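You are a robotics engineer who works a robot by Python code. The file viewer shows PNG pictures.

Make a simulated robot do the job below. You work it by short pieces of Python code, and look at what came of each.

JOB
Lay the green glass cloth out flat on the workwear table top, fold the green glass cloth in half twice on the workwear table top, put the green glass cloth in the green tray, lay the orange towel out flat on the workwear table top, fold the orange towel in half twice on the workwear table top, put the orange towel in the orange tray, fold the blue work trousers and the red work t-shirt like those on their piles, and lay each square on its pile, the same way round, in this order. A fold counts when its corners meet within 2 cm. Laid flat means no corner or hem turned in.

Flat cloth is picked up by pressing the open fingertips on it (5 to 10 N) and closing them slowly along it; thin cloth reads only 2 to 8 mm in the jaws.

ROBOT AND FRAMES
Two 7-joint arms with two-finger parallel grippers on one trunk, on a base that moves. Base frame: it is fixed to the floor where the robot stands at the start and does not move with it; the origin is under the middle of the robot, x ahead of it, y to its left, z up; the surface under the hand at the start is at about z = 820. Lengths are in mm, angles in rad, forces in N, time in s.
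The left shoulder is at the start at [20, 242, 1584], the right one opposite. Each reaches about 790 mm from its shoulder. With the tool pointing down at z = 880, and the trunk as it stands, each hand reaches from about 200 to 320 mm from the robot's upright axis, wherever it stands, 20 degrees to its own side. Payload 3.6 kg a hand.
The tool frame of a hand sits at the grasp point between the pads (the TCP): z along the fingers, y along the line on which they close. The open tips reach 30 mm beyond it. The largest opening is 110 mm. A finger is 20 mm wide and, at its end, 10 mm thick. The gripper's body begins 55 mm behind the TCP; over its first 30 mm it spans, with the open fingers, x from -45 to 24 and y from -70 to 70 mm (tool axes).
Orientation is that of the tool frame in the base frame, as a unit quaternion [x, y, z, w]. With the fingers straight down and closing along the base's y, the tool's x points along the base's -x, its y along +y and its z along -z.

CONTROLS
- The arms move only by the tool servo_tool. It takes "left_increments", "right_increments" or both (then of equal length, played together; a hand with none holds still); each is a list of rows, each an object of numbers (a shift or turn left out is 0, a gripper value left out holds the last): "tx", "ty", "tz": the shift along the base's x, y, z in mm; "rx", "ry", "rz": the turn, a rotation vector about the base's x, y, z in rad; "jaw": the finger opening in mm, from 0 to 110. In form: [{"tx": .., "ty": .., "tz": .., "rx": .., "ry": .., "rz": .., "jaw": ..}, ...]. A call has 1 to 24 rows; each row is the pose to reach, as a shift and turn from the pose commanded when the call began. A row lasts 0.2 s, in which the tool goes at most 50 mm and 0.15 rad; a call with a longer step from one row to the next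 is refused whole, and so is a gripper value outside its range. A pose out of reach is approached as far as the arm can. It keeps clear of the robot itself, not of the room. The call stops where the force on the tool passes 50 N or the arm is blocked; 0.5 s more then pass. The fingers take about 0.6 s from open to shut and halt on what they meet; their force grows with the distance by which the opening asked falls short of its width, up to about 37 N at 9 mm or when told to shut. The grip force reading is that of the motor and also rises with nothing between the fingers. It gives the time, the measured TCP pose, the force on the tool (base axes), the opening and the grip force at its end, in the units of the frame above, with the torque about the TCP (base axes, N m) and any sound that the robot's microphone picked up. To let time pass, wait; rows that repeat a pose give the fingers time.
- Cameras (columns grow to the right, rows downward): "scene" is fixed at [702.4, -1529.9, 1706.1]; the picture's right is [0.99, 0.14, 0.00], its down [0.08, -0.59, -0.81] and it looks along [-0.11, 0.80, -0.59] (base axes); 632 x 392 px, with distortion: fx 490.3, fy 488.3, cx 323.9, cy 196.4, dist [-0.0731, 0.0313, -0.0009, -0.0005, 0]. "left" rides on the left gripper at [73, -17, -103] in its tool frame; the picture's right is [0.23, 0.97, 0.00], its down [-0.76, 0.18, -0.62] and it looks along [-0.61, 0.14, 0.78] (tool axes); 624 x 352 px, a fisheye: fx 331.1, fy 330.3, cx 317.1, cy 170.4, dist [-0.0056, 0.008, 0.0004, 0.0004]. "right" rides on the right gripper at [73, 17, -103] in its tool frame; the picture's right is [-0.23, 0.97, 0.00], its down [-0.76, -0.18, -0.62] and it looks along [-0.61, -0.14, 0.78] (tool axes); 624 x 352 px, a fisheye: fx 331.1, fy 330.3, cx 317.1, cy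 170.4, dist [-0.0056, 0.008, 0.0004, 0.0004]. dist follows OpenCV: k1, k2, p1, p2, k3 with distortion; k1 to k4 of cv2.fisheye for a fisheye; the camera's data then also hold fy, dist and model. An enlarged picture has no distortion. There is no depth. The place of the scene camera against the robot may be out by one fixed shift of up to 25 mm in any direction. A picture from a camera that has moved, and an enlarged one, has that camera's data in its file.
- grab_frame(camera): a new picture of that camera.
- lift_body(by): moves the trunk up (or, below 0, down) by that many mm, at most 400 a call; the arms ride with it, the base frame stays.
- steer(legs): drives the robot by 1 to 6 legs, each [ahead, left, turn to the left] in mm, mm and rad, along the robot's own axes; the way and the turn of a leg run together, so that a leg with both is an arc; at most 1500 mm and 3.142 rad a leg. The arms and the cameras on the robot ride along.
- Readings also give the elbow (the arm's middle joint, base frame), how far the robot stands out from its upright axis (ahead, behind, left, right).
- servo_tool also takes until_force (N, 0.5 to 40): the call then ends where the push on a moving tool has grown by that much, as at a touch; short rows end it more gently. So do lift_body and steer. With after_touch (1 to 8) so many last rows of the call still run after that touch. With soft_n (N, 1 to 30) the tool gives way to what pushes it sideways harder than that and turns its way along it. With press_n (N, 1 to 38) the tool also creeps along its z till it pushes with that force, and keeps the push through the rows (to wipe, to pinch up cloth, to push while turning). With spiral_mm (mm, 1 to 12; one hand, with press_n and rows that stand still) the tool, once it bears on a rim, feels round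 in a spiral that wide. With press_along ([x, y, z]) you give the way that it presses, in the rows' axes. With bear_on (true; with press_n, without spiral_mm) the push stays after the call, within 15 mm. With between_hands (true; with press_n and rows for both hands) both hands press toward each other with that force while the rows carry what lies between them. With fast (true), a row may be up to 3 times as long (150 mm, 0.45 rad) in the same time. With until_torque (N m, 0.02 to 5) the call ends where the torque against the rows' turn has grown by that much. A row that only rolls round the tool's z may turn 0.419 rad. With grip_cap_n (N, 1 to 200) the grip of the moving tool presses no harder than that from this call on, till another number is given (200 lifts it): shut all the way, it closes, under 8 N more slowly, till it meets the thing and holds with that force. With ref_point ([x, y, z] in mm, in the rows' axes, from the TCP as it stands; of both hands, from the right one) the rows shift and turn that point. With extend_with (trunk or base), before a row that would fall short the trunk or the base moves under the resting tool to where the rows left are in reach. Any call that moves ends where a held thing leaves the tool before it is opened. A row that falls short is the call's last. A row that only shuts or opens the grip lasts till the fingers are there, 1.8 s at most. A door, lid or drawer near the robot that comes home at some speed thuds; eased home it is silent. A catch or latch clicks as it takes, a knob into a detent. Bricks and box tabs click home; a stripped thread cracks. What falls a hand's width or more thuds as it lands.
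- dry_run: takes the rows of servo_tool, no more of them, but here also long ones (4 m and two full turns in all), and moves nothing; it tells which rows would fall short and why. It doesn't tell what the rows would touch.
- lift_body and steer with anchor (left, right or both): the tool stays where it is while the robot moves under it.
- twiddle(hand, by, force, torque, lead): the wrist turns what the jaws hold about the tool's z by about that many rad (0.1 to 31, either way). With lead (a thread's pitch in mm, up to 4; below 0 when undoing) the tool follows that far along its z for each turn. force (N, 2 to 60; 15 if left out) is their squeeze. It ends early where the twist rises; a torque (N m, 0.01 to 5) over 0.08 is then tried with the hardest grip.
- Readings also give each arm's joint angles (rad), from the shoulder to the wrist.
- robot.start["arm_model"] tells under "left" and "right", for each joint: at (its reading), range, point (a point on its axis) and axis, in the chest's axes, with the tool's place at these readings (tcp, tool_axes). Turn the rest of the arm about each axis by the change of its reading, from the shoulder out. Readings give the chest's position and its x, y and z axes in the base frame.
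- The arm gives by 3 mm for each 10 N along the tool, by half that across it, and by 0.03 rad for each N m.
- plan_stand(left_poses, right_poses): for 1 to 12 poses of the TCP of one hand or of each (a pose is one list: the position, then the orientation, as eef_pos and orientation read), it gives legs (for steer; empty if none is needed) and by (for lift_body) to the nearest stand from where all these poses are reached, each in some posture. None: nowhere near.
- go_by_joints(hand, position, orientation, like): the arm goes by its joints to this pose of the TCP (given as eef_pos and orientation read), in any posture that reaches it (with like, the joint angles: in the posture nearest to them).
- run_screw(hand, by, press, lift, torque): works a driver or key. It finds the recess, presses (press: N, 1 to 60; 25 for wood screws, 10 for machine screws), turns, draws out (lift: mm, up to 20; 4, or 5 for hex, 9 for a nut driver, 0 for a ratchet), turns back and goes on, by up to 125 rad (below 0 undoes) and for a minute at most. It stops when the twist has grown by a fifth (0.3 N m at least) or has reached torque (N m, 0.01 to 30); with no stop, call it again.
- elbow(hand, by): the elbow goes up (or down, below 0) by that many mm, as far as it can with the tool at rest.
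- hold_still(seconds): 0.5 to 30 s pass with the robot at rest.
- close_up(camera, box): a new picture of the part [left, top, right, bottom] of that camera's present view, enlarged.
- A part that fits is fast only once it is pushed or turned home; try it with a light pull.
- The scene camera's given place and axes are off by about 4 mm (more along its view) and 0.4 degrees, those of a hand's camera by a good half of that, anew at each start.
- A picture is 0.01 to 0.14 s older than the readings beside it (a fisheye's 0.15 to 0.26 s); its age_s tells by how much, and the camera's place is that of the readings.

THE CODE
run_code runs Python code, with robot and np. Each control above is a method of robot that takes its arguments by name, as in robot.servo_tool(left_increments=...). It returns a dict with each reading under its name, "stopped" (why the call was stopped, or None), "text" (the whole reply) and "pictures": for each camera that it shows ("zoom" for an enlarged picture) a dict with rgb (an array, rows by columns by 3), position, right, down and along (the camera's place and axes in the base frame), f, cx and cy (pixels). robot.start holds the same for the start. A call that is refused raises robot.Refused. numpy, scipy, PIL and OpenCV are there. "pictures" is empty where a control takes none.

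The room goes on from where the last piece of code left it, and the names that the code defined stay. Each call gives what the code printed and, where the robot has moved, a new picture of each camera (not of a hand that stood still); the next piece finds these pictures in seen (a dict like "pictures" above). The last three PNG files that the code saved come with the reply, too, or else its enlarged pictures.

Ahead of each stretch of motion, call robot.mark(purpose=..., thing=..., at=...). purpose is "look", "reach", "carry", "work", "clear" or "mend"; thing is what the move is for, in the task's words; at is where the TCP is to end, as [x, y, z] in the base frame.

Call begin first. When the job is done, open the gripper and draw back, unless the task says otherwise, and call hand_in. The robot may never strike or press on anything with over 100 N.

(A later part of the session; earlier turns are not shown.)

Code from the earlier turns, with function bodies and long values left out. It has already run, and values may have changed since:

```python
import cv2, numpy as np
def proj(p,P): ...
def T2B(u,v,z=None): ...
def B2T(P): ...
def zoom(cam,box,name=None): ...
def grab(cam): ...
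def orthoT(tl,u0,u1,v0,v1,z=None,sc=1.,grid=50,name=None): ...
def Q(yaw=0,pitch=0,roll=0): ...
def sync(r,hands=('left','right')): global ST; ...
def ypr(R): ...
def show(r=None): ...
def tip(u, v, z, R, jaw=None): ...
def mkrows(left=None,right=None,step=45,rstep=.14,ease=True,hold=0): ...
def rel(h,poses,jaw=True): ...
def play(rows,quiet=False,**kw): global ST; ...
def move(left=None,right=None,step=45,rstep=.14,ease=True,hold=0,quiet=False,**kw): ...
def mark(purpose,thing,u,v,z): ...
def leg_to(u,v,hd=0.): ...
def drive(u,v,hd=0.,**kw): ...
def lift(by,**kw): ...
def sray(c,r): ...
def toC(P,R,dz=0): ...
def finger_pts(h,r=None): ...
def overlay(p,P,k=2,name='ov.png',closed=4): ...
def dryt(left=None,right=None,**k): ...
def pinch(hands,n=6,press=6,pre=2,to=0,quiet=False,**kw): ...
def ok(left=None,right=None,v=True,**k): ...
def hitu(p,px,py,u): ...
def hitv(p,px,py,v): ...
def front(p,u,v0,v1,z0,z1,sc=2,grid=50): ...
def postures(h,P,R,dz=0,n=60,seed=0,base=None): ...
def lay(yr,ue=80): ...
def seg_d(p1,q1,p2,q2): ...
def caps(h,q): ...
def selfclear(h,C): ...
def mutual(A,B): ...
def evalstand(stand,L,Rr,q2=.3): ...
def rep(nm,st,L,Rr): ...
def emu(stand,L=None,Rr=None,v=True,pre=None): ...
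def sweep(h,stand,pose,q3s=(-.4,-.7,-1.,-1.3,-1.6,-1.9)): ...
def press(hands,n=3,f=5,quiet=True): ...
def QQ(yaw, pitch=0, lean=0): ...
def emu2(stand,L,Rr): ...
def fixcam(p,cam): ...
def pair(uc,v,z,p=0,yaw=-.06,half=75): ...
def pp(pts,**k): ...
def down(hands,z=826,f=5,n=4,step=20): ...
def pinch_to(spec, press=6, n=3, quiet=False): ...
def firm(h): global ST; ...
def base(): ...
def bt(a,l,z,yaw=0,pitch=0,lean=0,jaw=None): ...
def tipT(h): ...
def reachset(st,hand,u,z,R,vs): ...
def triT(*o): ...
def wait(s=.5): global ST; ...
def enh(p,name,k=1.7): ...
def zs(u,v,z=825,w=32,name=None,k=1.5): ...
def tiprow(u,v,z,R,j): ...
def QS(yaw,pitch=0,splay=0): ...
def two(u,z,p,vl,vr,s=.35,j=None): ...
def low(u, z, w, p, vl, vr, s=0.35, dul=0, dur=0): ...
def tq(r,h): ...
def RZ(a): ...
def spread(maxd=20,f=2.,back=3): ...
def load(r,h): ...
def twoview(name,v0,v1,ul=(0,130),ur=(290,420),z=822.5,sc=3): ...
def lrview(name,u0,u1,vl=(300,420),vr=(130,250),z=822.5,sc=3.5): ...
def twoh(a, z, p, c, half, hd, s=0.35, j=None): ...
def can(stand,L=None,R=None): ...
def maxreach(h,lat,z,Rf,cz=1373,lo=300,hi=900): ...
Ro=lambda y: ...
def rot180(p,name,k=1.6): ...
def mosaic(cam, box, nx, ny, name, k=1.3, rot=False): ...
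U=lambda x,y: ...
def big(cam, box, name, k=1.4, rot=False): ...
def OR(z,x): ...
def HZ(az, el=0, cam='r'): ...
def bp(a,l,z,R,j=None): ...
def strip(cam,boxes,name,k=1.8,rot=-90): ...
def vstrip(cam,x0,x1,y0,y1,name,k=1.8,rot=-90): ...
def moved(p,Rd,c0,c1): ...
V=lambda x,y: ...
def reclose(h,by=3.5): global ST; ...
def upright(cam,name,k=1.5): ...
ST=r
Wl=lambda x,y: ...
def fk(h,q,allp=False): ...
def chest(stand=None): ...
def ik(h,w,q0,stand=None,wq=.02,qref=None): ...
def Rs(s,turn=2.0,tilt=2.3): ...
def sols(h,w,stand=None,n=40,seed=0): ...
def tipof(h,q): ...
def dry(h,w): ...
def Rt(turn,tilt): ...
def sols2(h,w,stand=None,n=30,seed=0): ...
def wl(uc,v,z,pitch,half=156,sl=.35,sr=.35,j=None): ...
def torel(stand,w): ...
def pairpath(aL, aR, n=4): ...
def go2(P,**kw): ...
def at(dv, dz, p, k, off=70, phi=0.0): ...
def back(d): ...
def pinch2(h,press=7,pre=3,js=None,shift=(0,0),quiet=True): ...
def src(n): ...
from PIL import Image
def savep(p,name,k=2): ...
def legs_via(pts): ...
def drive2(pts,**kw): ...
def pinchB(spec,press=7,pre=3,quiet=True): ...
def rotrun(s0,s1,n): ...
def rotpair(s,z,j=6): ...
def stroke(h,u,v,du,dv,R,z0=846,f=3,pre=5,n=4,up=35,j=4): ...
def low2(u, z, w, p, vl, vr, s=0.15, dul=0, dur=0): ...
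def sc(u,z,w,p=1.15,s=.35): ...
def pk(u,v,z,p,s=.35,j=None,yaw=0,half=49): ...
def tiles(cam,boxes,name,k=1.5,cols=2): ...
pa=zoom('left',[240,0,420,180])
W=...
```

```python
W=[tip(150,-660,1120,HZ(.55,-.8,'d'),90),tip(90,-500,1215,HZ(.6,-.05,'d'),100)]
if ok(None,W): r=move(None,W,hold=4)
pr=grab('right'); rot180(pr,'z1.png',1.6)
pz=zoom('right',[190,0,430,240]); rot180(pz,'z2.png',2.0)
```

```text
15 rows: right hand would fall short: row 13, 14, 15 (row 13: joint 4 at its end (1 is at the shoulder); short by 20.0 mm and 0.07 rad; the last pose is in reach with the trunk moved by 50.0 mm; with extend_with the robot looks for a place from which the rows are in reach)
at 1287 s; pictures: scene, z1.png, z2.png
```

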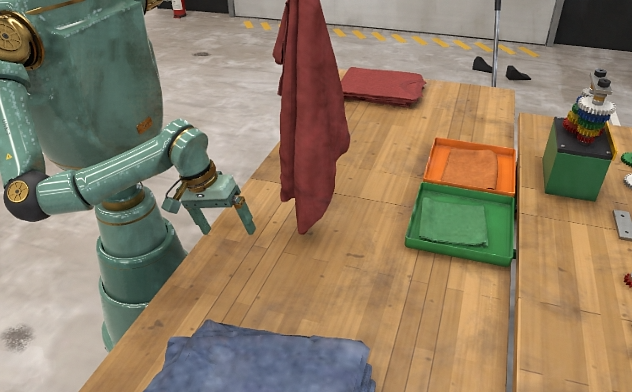

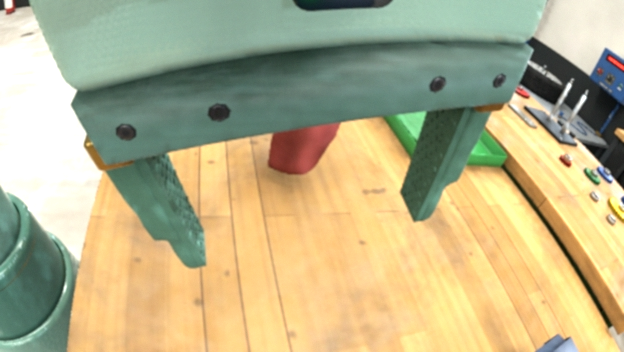

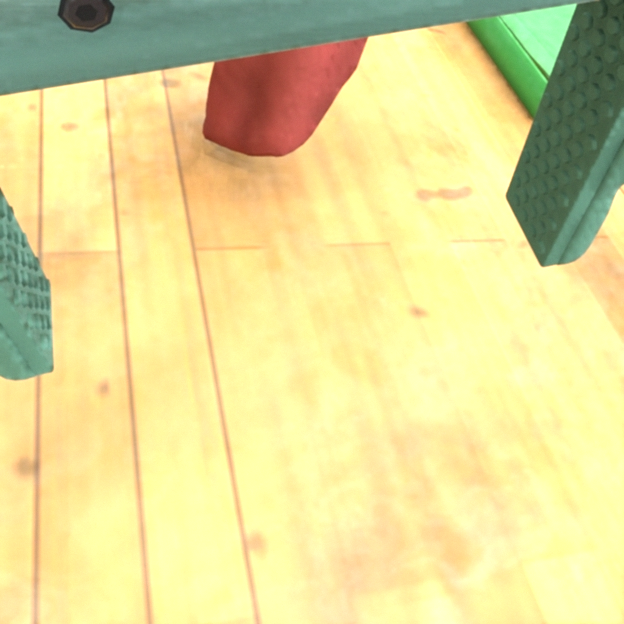

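```python
mark('carry','red work t-shirt',-200,-400,1400)
r=drive(-750,-470,0)
WL=[bt(580,80,1460,0,1.25),bt(590,70,1390,0,1.2)]
WR=[bp(450,-190,1040,HZ(.55,-.8,'d'),90),bp(410,-40,1085,HZ(.6,-.05,'d'),100)]
if ok(WL,WR): r=move(WL,WR,hold=6)
pr=grab('right'); rot180(pr,'z1.png',1.6)
pz=zoom('right',[190,0,430,240]); rot180(pz,'z2.png',2.0)
```

```text
L T [-223.8 -392.7 1541.4] ypr [-0.02  1.3   0.01] F [-0.3 -1.  -0.1] w 1.5 gf 36.4 elb [-454. -122. 1496.]
R T [-266.8 -717.2 1057.8] ypr [ 1.59  0.1  -0.25] F [ 0.  -0.7 -1. ] w 100.0 gf 0.1 elb [-554. -883. 1176.]
base [-755.1 -467.8] -0.003 chest z 1375.2 t 1290.4 stopped None
  > stops so far: 1
L T [-192.6 -400.6 1399. ] ypr [ 0.   1.2 -0. ] F [ 0.1  0.4 -0.7] w 1.5 gf 36.8 elb [-432. -120. 1423.]
R T [-368.2 -525.  1088.9] ypr [0.56 1.52 0.04] F [0.3 0.6 0.2] w 100.0 gf 0.1 elb [-778. -776. 1076.]
base [-754.8 -467.8] -0.003 chest z 1376.3 t 1295.2 stopped None
  > left joints allow a turn about the tool's z of: [5.411, -2.269] | right joints allow a turn about the tool's z of: [1.571, -5.76] | stops so far: 1
at 1296 s; pictures: scene, right, left, z1.png, z2.png
```

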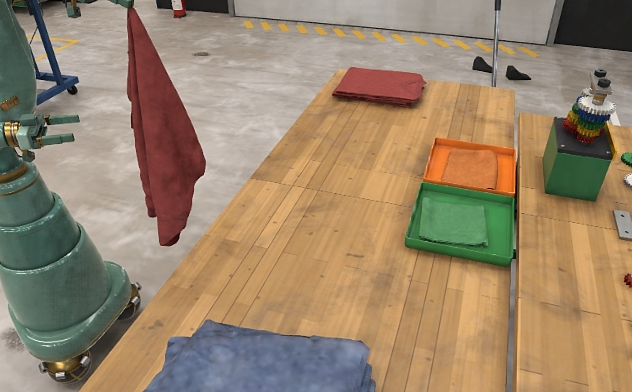

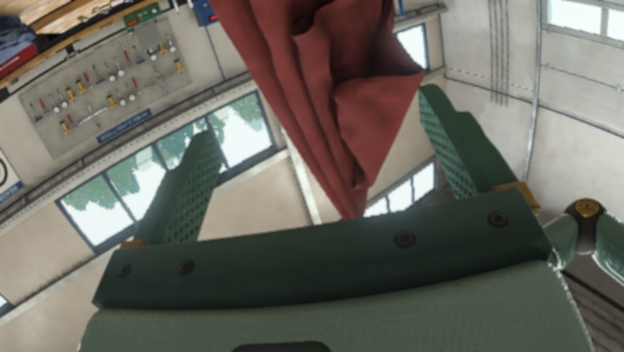

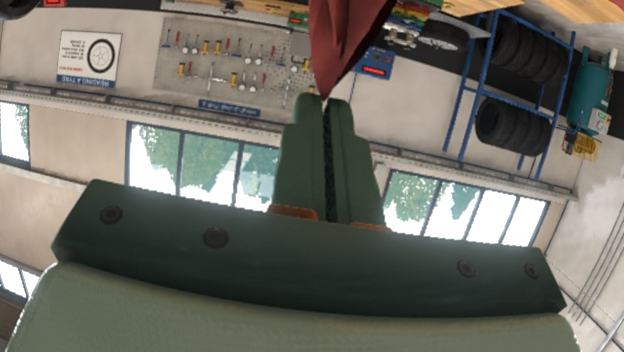

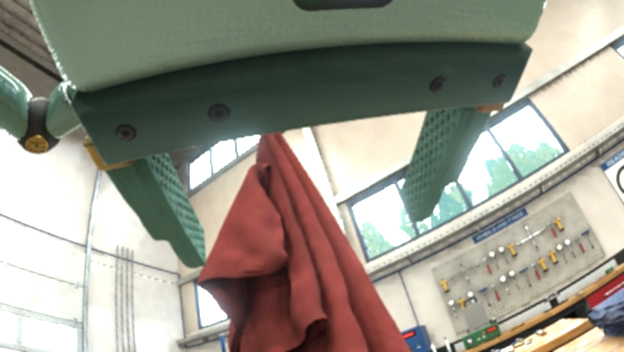

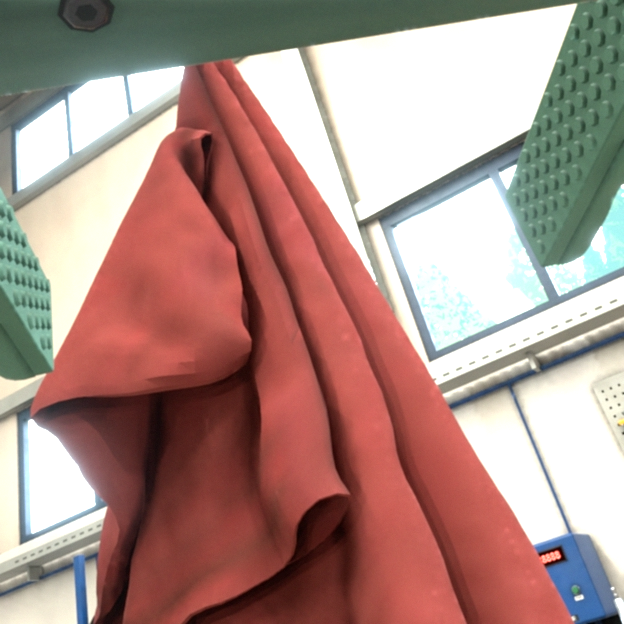

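```python
def tilesR(cam,boxes,name,k=1.5,cols=2,rot=2):
    ims=[np.rot90(np.clip((zoom(cam,b)['rgb'].astype(float)-10)*k,0,255).astype(np.uint8),rot) for b in boxes]
    h=min(i.shape[0] for i in ims); w=min(i.shape[1] for i in ims); ims=[i[:h,:w] for i in ims]
    while len(ims)%cols: ims.append(np.zeros_like(ims[0]))
    Image.fromarray(np.vstack([np.hstack(ims[i:i+cols]) for i in range(0,len(ims),cols)])).save(name)
tilesR('right',[[310,105,420,215],[325,30,435,140],[320,0,420,100],[260,0,360,100]],'z1.png',2.4)
big('scene',[110,0,220,250],'z2.png',1.5)
```

```text
at 1296 s; pictures: z1.png, z2.png
```

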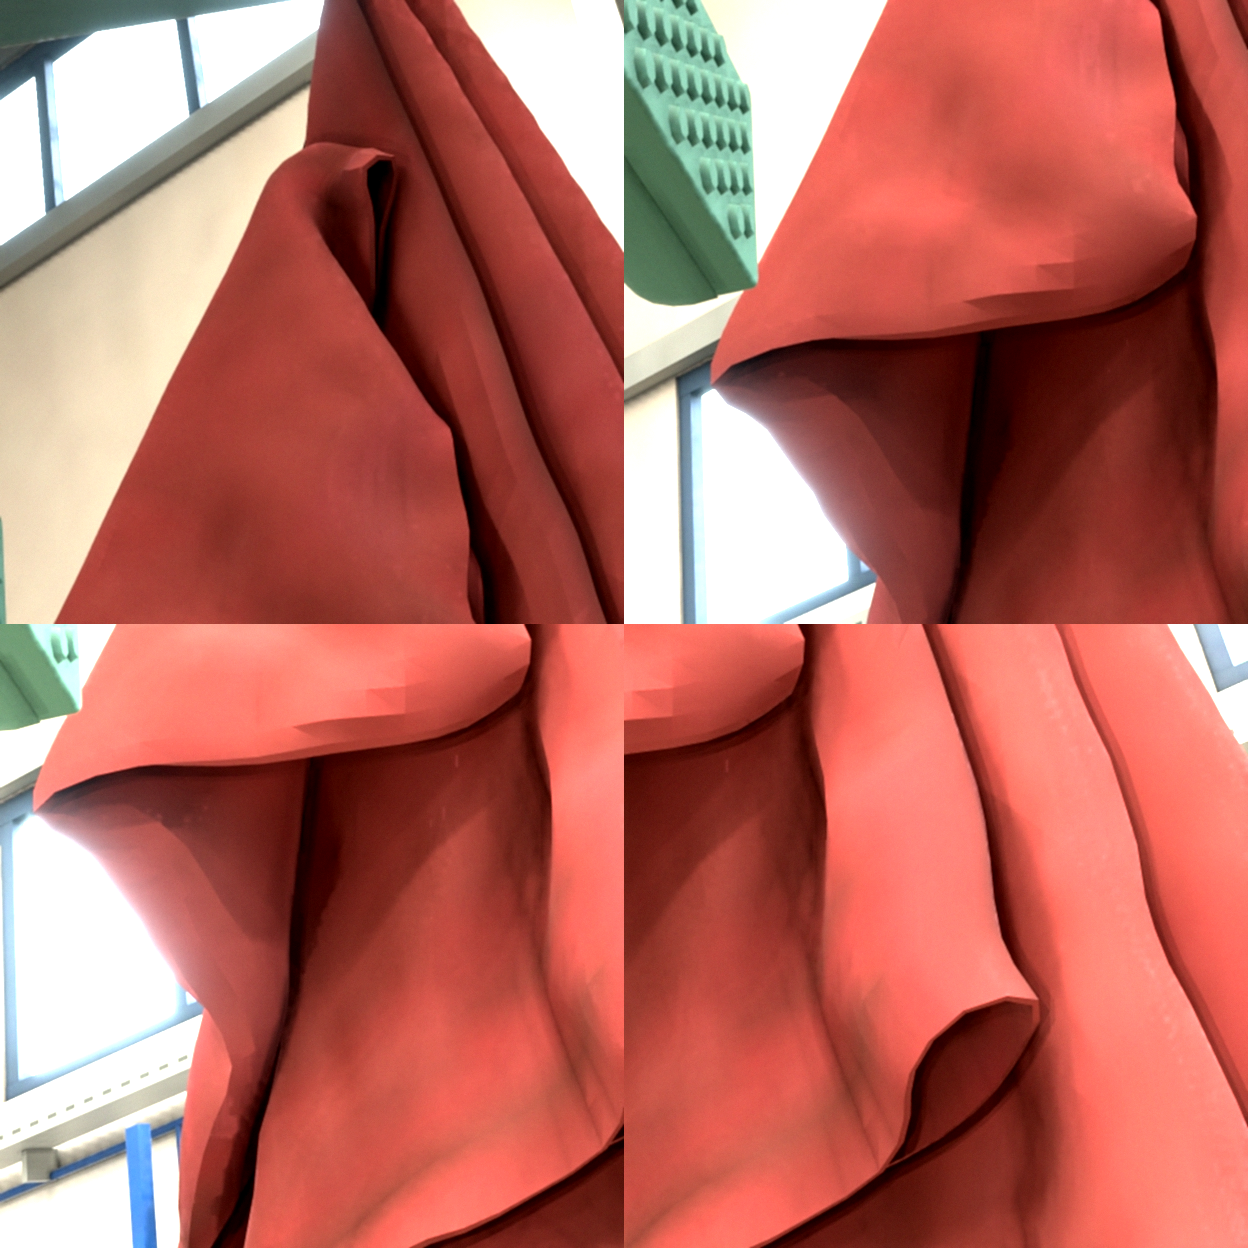

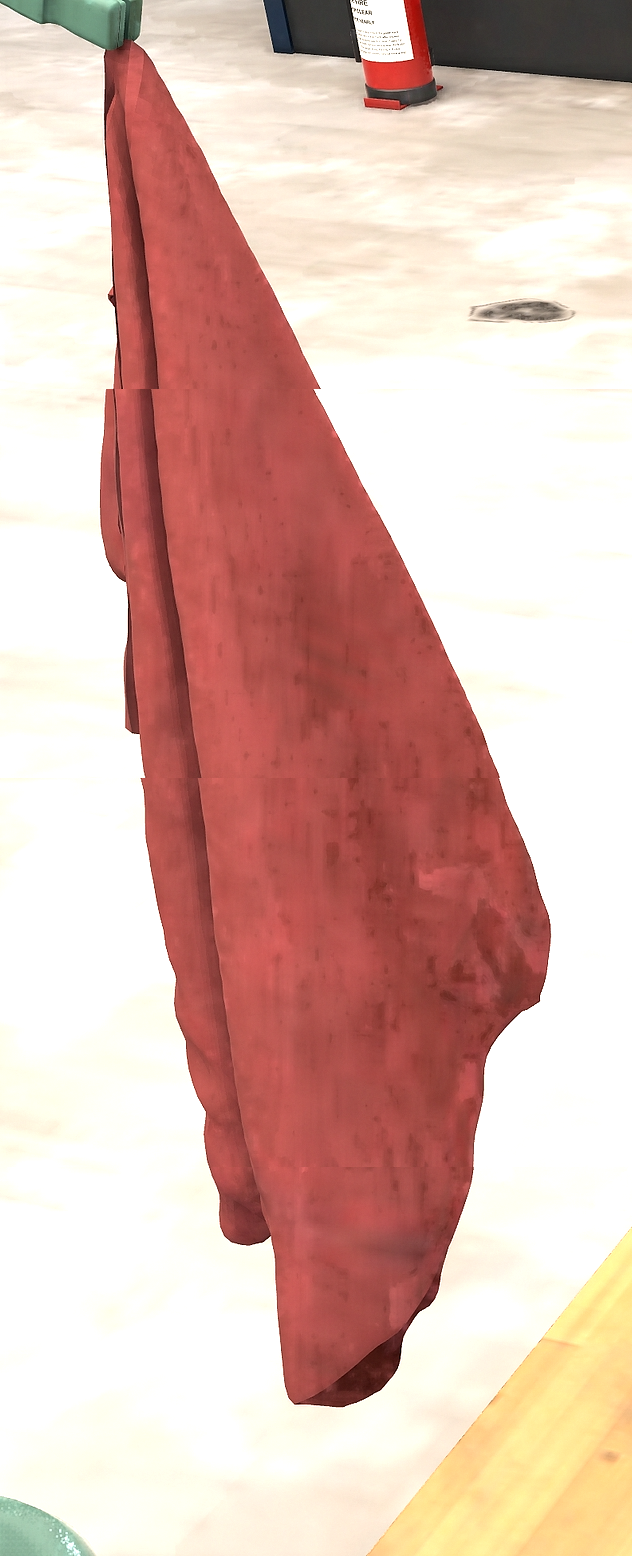

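```python
import time
show()
ps=grab('scene'); savep(ps,'z1.png',2)
pr,ang=upright('right','z2.png',1.5)
pl,ang2=upright('left','z3.png',1.5)
print(ang,ang2)
```

```text
L T [-192.6 -400.6 1399. ] ypr [ 0.   1.2 -0. ] F [ 0.1  0.4 -0.7] w 1.5 gf 36.8 elb [-432. -120. 1423.]
R T [-368.2 -525.  1088.9] ypr [0.56 1.52 0.04] F [0.3 0.6 0.2] w 100.0 gf 0.1 elb [-778. -776. 1076.]
base [-754.8 -467.8] -0.003 chest z 1376.3 t 1295.2 stopped None
  > left joints allow a turn about the tool's z of: [5.411, -2.269] | right joints allow a turn about the tool's z of: [1.571, -5.76] | stops so far: 1
180 180
at 1296 s; pictures: z1.png, z2.png, z3.png
```

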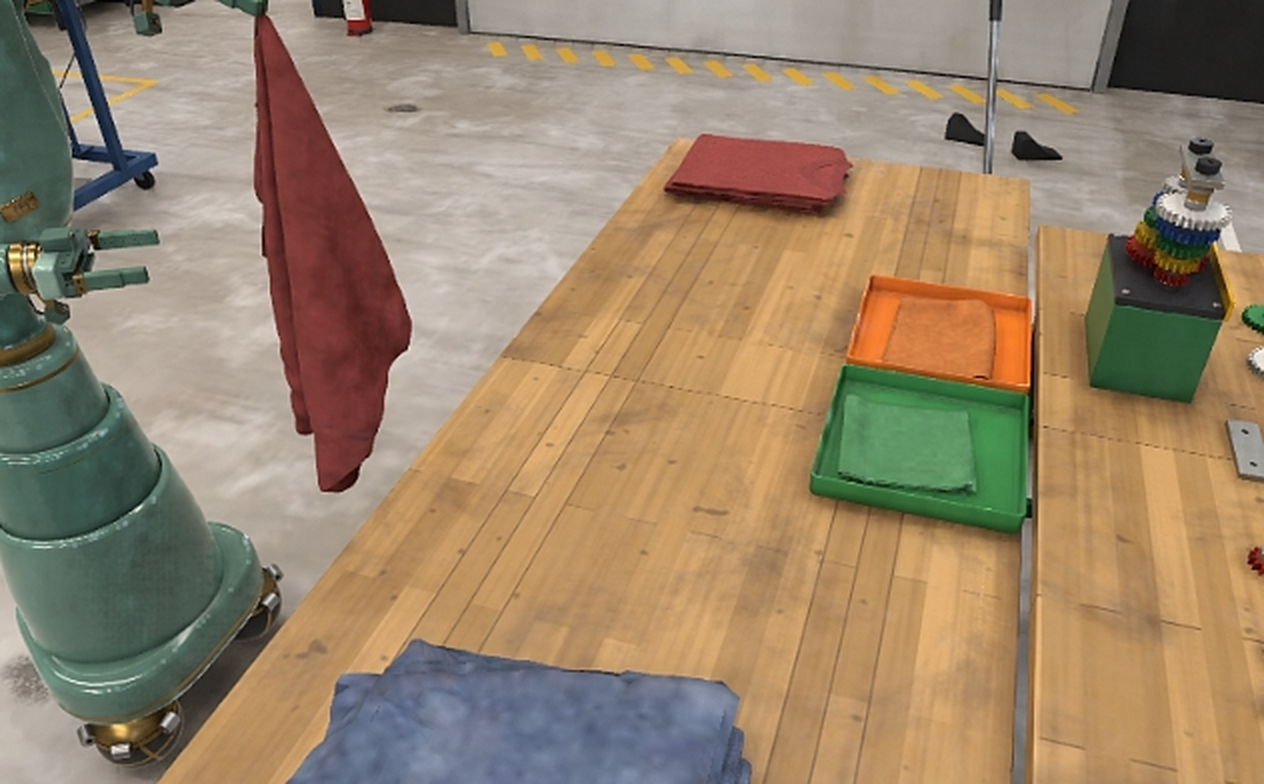

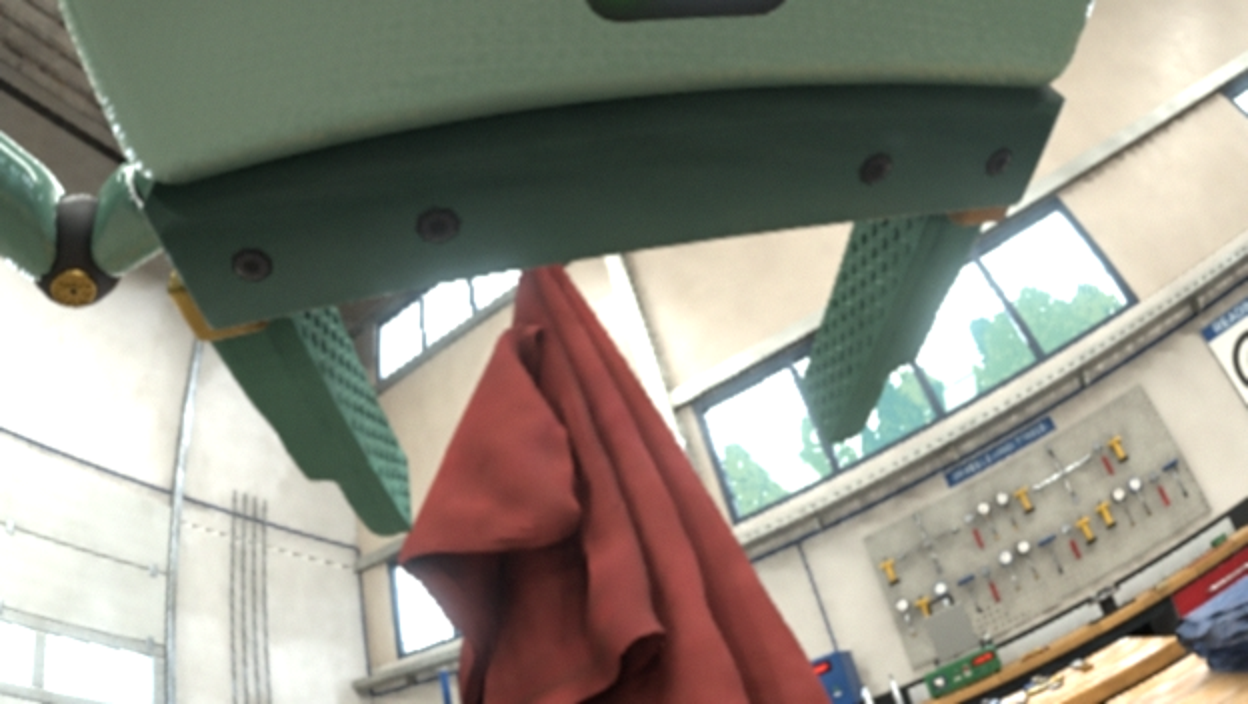

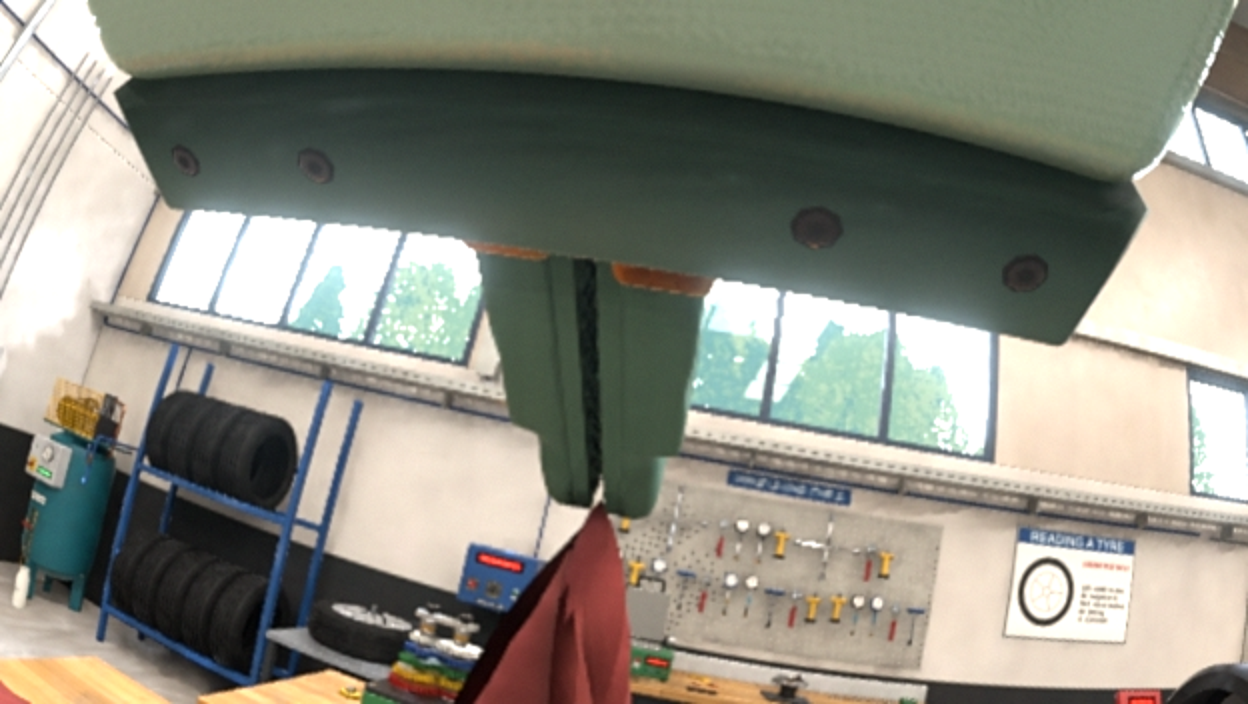

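```python
a=zoom('right',[260,0,460,200]); 
Image.fromarray(np.clip((a['rgb'].astype(float)-10)*2.2,0,255).astype(np.uint8)[::-1,::-1]).save('z1.png'); print(a['rgb'].shape)
big('scene',[100,0,230,255],'z2.png',1.7)
b=zoom('left',[250,0,400,120]); Image.fromarray(np.clip((b['rgb'].astype(float)-10)*2.2,0,255).astype(np.uint8)[::-1,::-1]).save('z3.png')
```

```text
(624, 624, 3)
at 1296 s; pictures: z1.png, z2.png, z3.png
```

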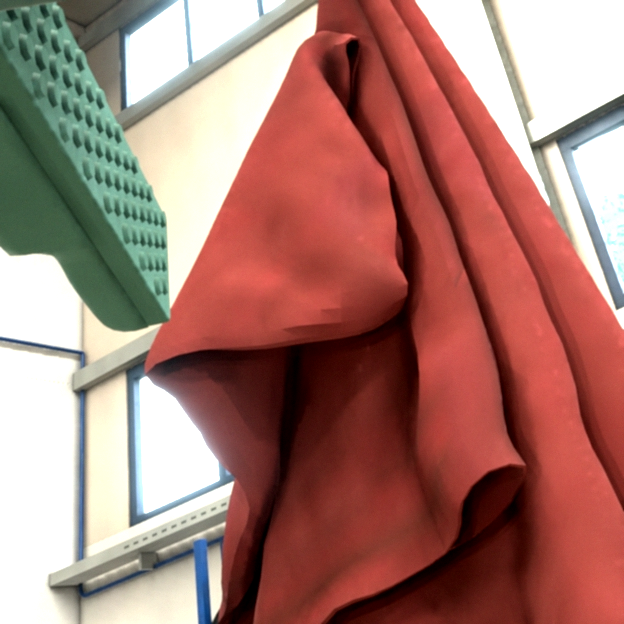

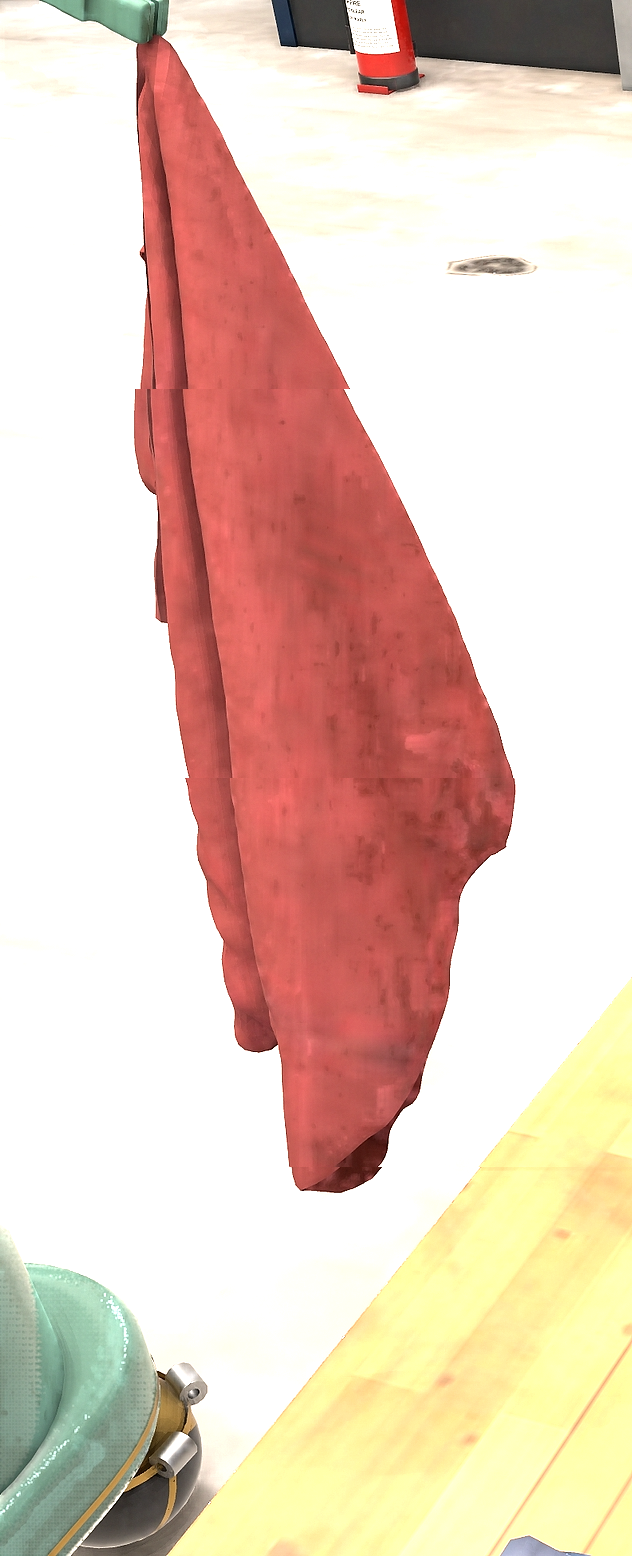

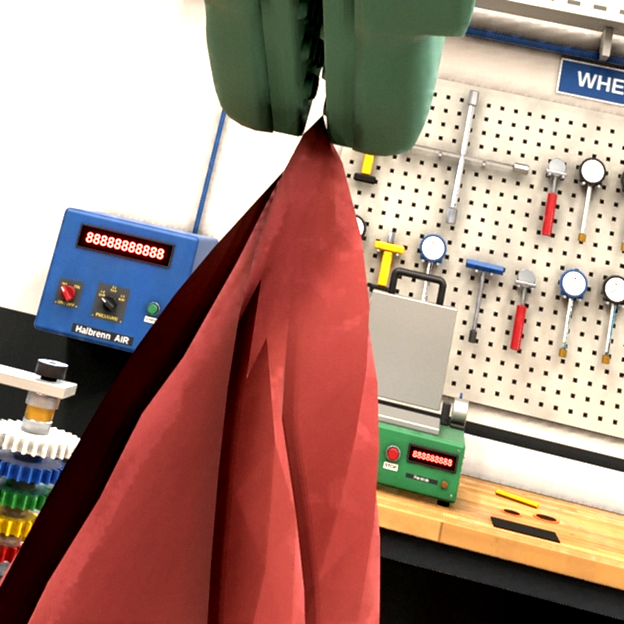

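```python
def zr(cam,box,name,k=2.2,rot=True):
    a=zoom(cam,box); x=np.clip((a['rgb'].astype(float)-10)*k,0,255).astype(np.uint8); Image.fromarray(x[::-1,::-1] if rot else x).save(name); return a
a1=zr('right',[275,0,355,80],'z1.png',2.6)
a2=zr('right',[360,10,460,110],'z2.png',2.6)
a3=zr('right',[310,90,420,200],'z3.png',2.6)
print(B2T(a1['position']))
```

```text
[-469.34 -569.14 1019.15]
at 1296 s; pictures: z1.png, z2.png, z3.png
```

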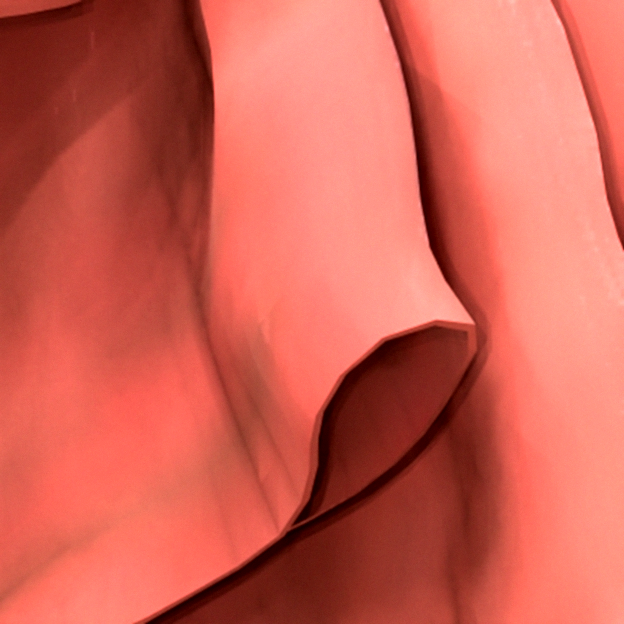

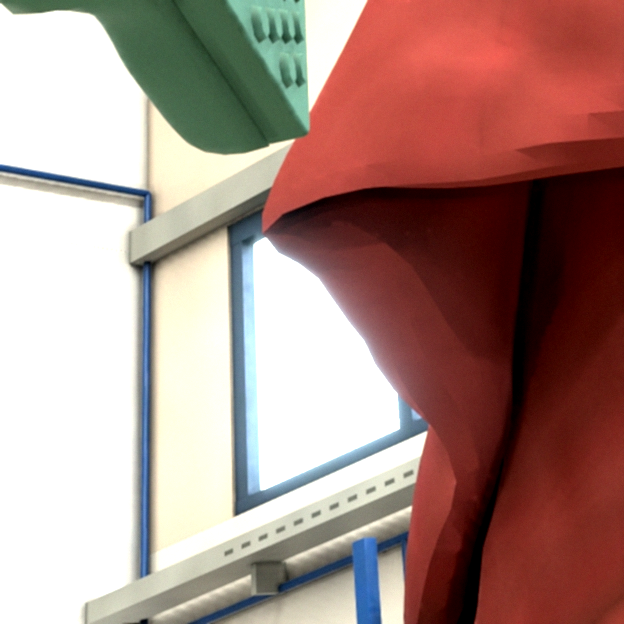

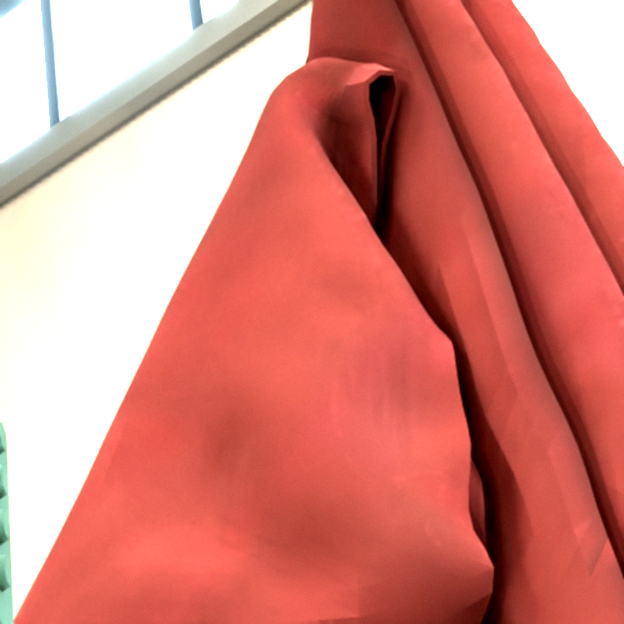

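```python
s1=zoom('scene',[105,95,185,145]); enh(s1,'z1.png',2.4)
s2=zoom('scene',[105,40,185,90]); enh(s2,'z2.png',2.4)
s3=zoom('scene',[130,195,220,251]); enh(s3,'z3.png',2.4)
print(s1['rgb'].shape)
for u in (-230,-200,-170,-140):
    P=hitu(a1,624-470,624-325,u); P2=hitu(a3,624-385,624-70,u); print(P.round(),proj(s1,T2B(*P)).round(),P2.round(),proj(s2,T2B(*P2)).round())
```

```text
(389, 632, 3)
[-230. -450. 1071.] [[188. 264.]] [-230. -425. 1246.] [[110. 181.]]
[-200. -435. 1077.] [[281. 241.]] [-200. -407. 1275.] [[198.  89.]]
[-170. -420. 1084.] [[375. 217.]] [-170. -389. 1303.] [[288.  -6.]]
[-140. -405. 1090.] [[469. 193.]] [-140. -371. 1332.] [[ 379. -102.]]
at 1296 s; pictures: z1.png, z2.png, z3.png
```

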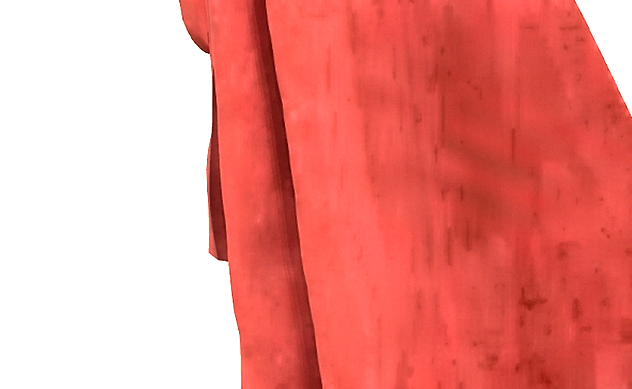

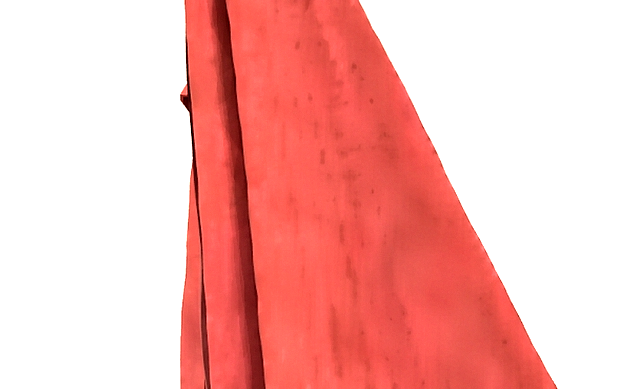

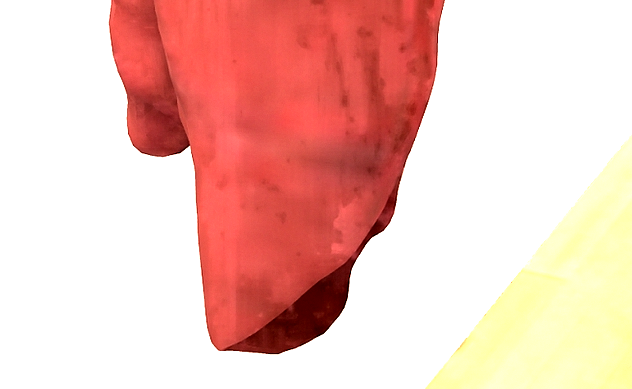

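```python
s4=zoom('scene',[150,150,230,200]); enh(s4,'z1.png',2.0)
s5=zoom('scene',[140,190,220,240]); enh(s5,'z2.png',2.0)
s6=zoom('scene',[135,200,200,250]); enh(s6,'z3.png',2.6)
G=tipT('left');print(G)
for nm,(x,y) in dict(notch=(204,174),notch2=(194.5,183),e=(186,224),low=(161.7,244.5),low2=(152.5,217)).items():
    for v in (-450,-400,-350):
        P=hitv(ps,x,y,v); print(nm,P.round(),round(np.linalg.norm(P-G)))
```

```text
[-164.57 -400.68 1388.24]
notch [  -4. -450.  982.] 439
notch [ -39. -400.  944.] 462
notch [ -73. -350.  905.] 495
notch2 [ -40. -450.  945.] 463
notch2 [ -76. -400.  905.] 492
notch2 [-113. -350.  864.] 529
e [ -97. -450.  785.] 609
e [-137. -400.  735.] 654
e [-176. -350.  686.] 704
low [-208. -450.  671.] 720
low [-253. -400.  616.] 777
low [-298. -350.  561.] 840
low2 [-215. -450.  782.] 611
low2 [-261. -400.  732.] 663
low2 [-306. -350.  683.] 722
at 1296 s; pictures: z1.png, z2.png, z3.png
```

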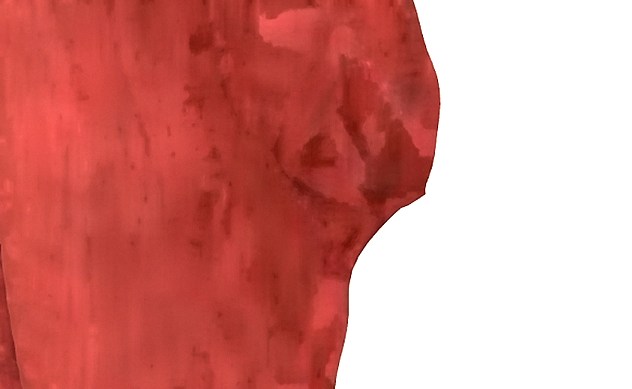

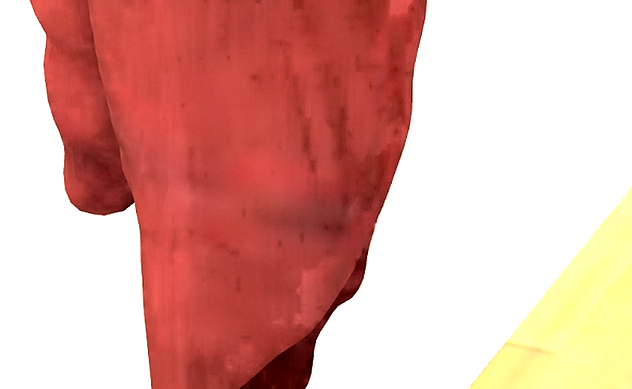

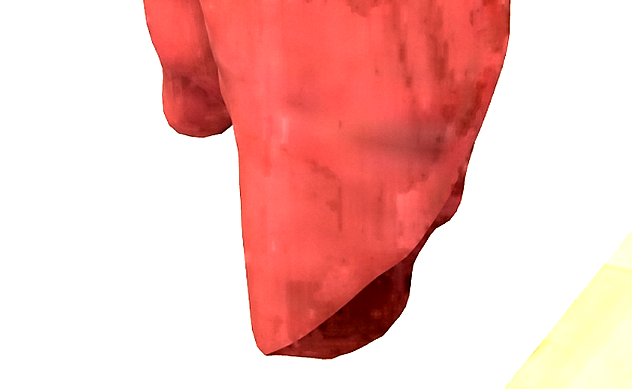

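```python
L=[tip(-175,-400,1620,QQ(0,1.45))]
print(ok(L))
mark('carry','red work t-shirt',-175,-400,1620)
r=move(L,step=35,hold=4)
wait(.8)
pr,ang=upright('right','z2.png',1.6)
ps=grab('scene'); savep(ps,'z1.png',2)
```

```text
True
L T [-204.7 -399.6 1623.3] ypr [-0.01  1.45  0.02] F [ 0.2  0.1 -1.9] w 1.5 gf 37.5 elb [-452. -148. 1515.]
R T [-368.2 -525.  1088.9] ypr [0.58 1.52 0.01] F [-0.   0.2  0.4] w 100.0 gf 0.0 elb [-779. -772. 1072.]
base [-754.8 -467.8] -0.003 chest z 1375.9 t 1298.8 stopped None
  > left joints allow a turn about the tool's z of: [4.887, -2.094] | stops so far: 1
at 1300 s; pictures: scene, left, z2.png, z1.png
```

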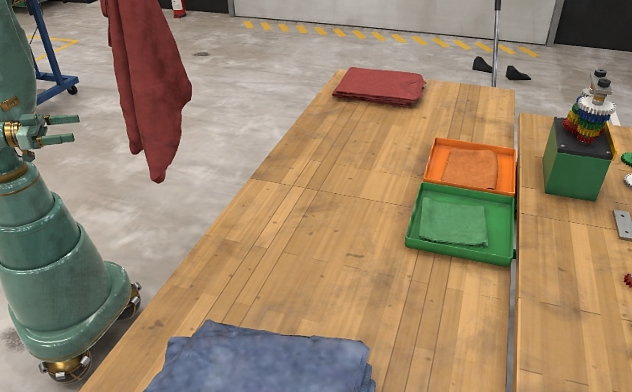

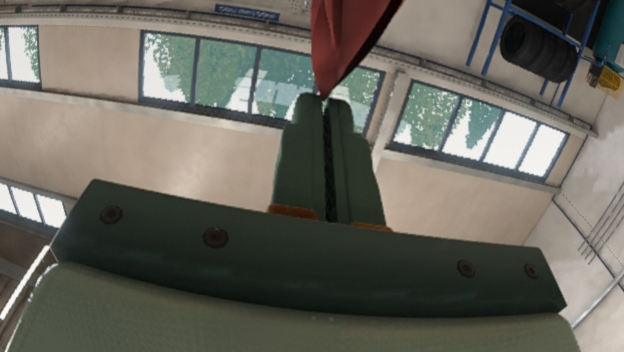

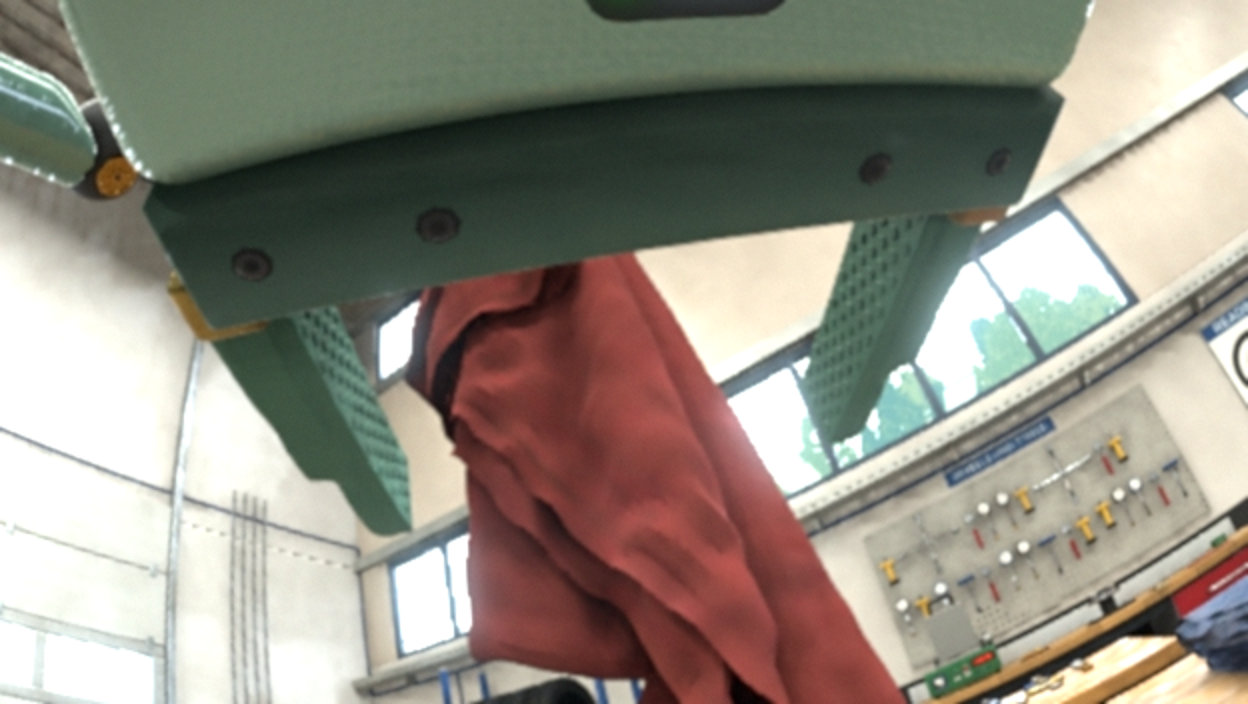

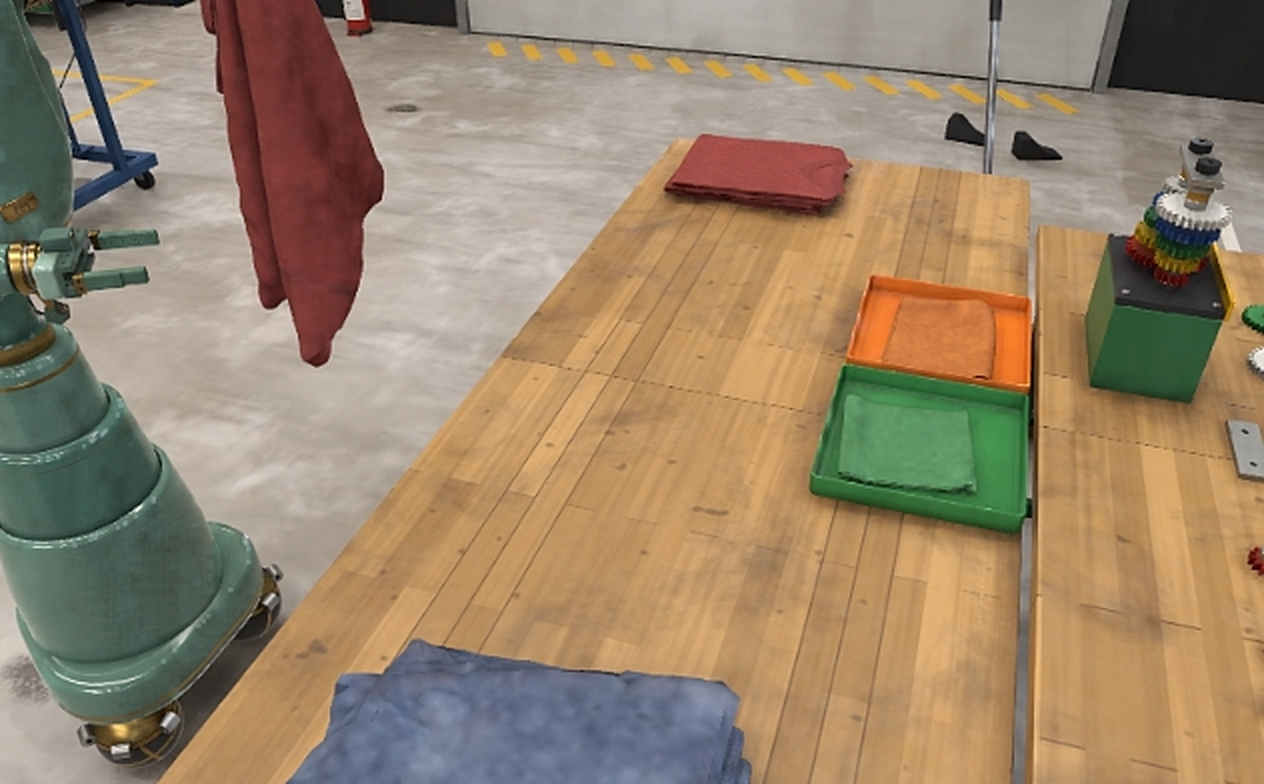

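```python
b1=zr('right',[300,100,440,230],'z1.png',2.8)
b2=zr('right',[220,0,420,200],'z2.png',2.6)
big('scene',[95,0,205,190],'z3.png',1.8)
```

```text
at 1300 s; pictures: z1.png, z2.png, z3.png
```

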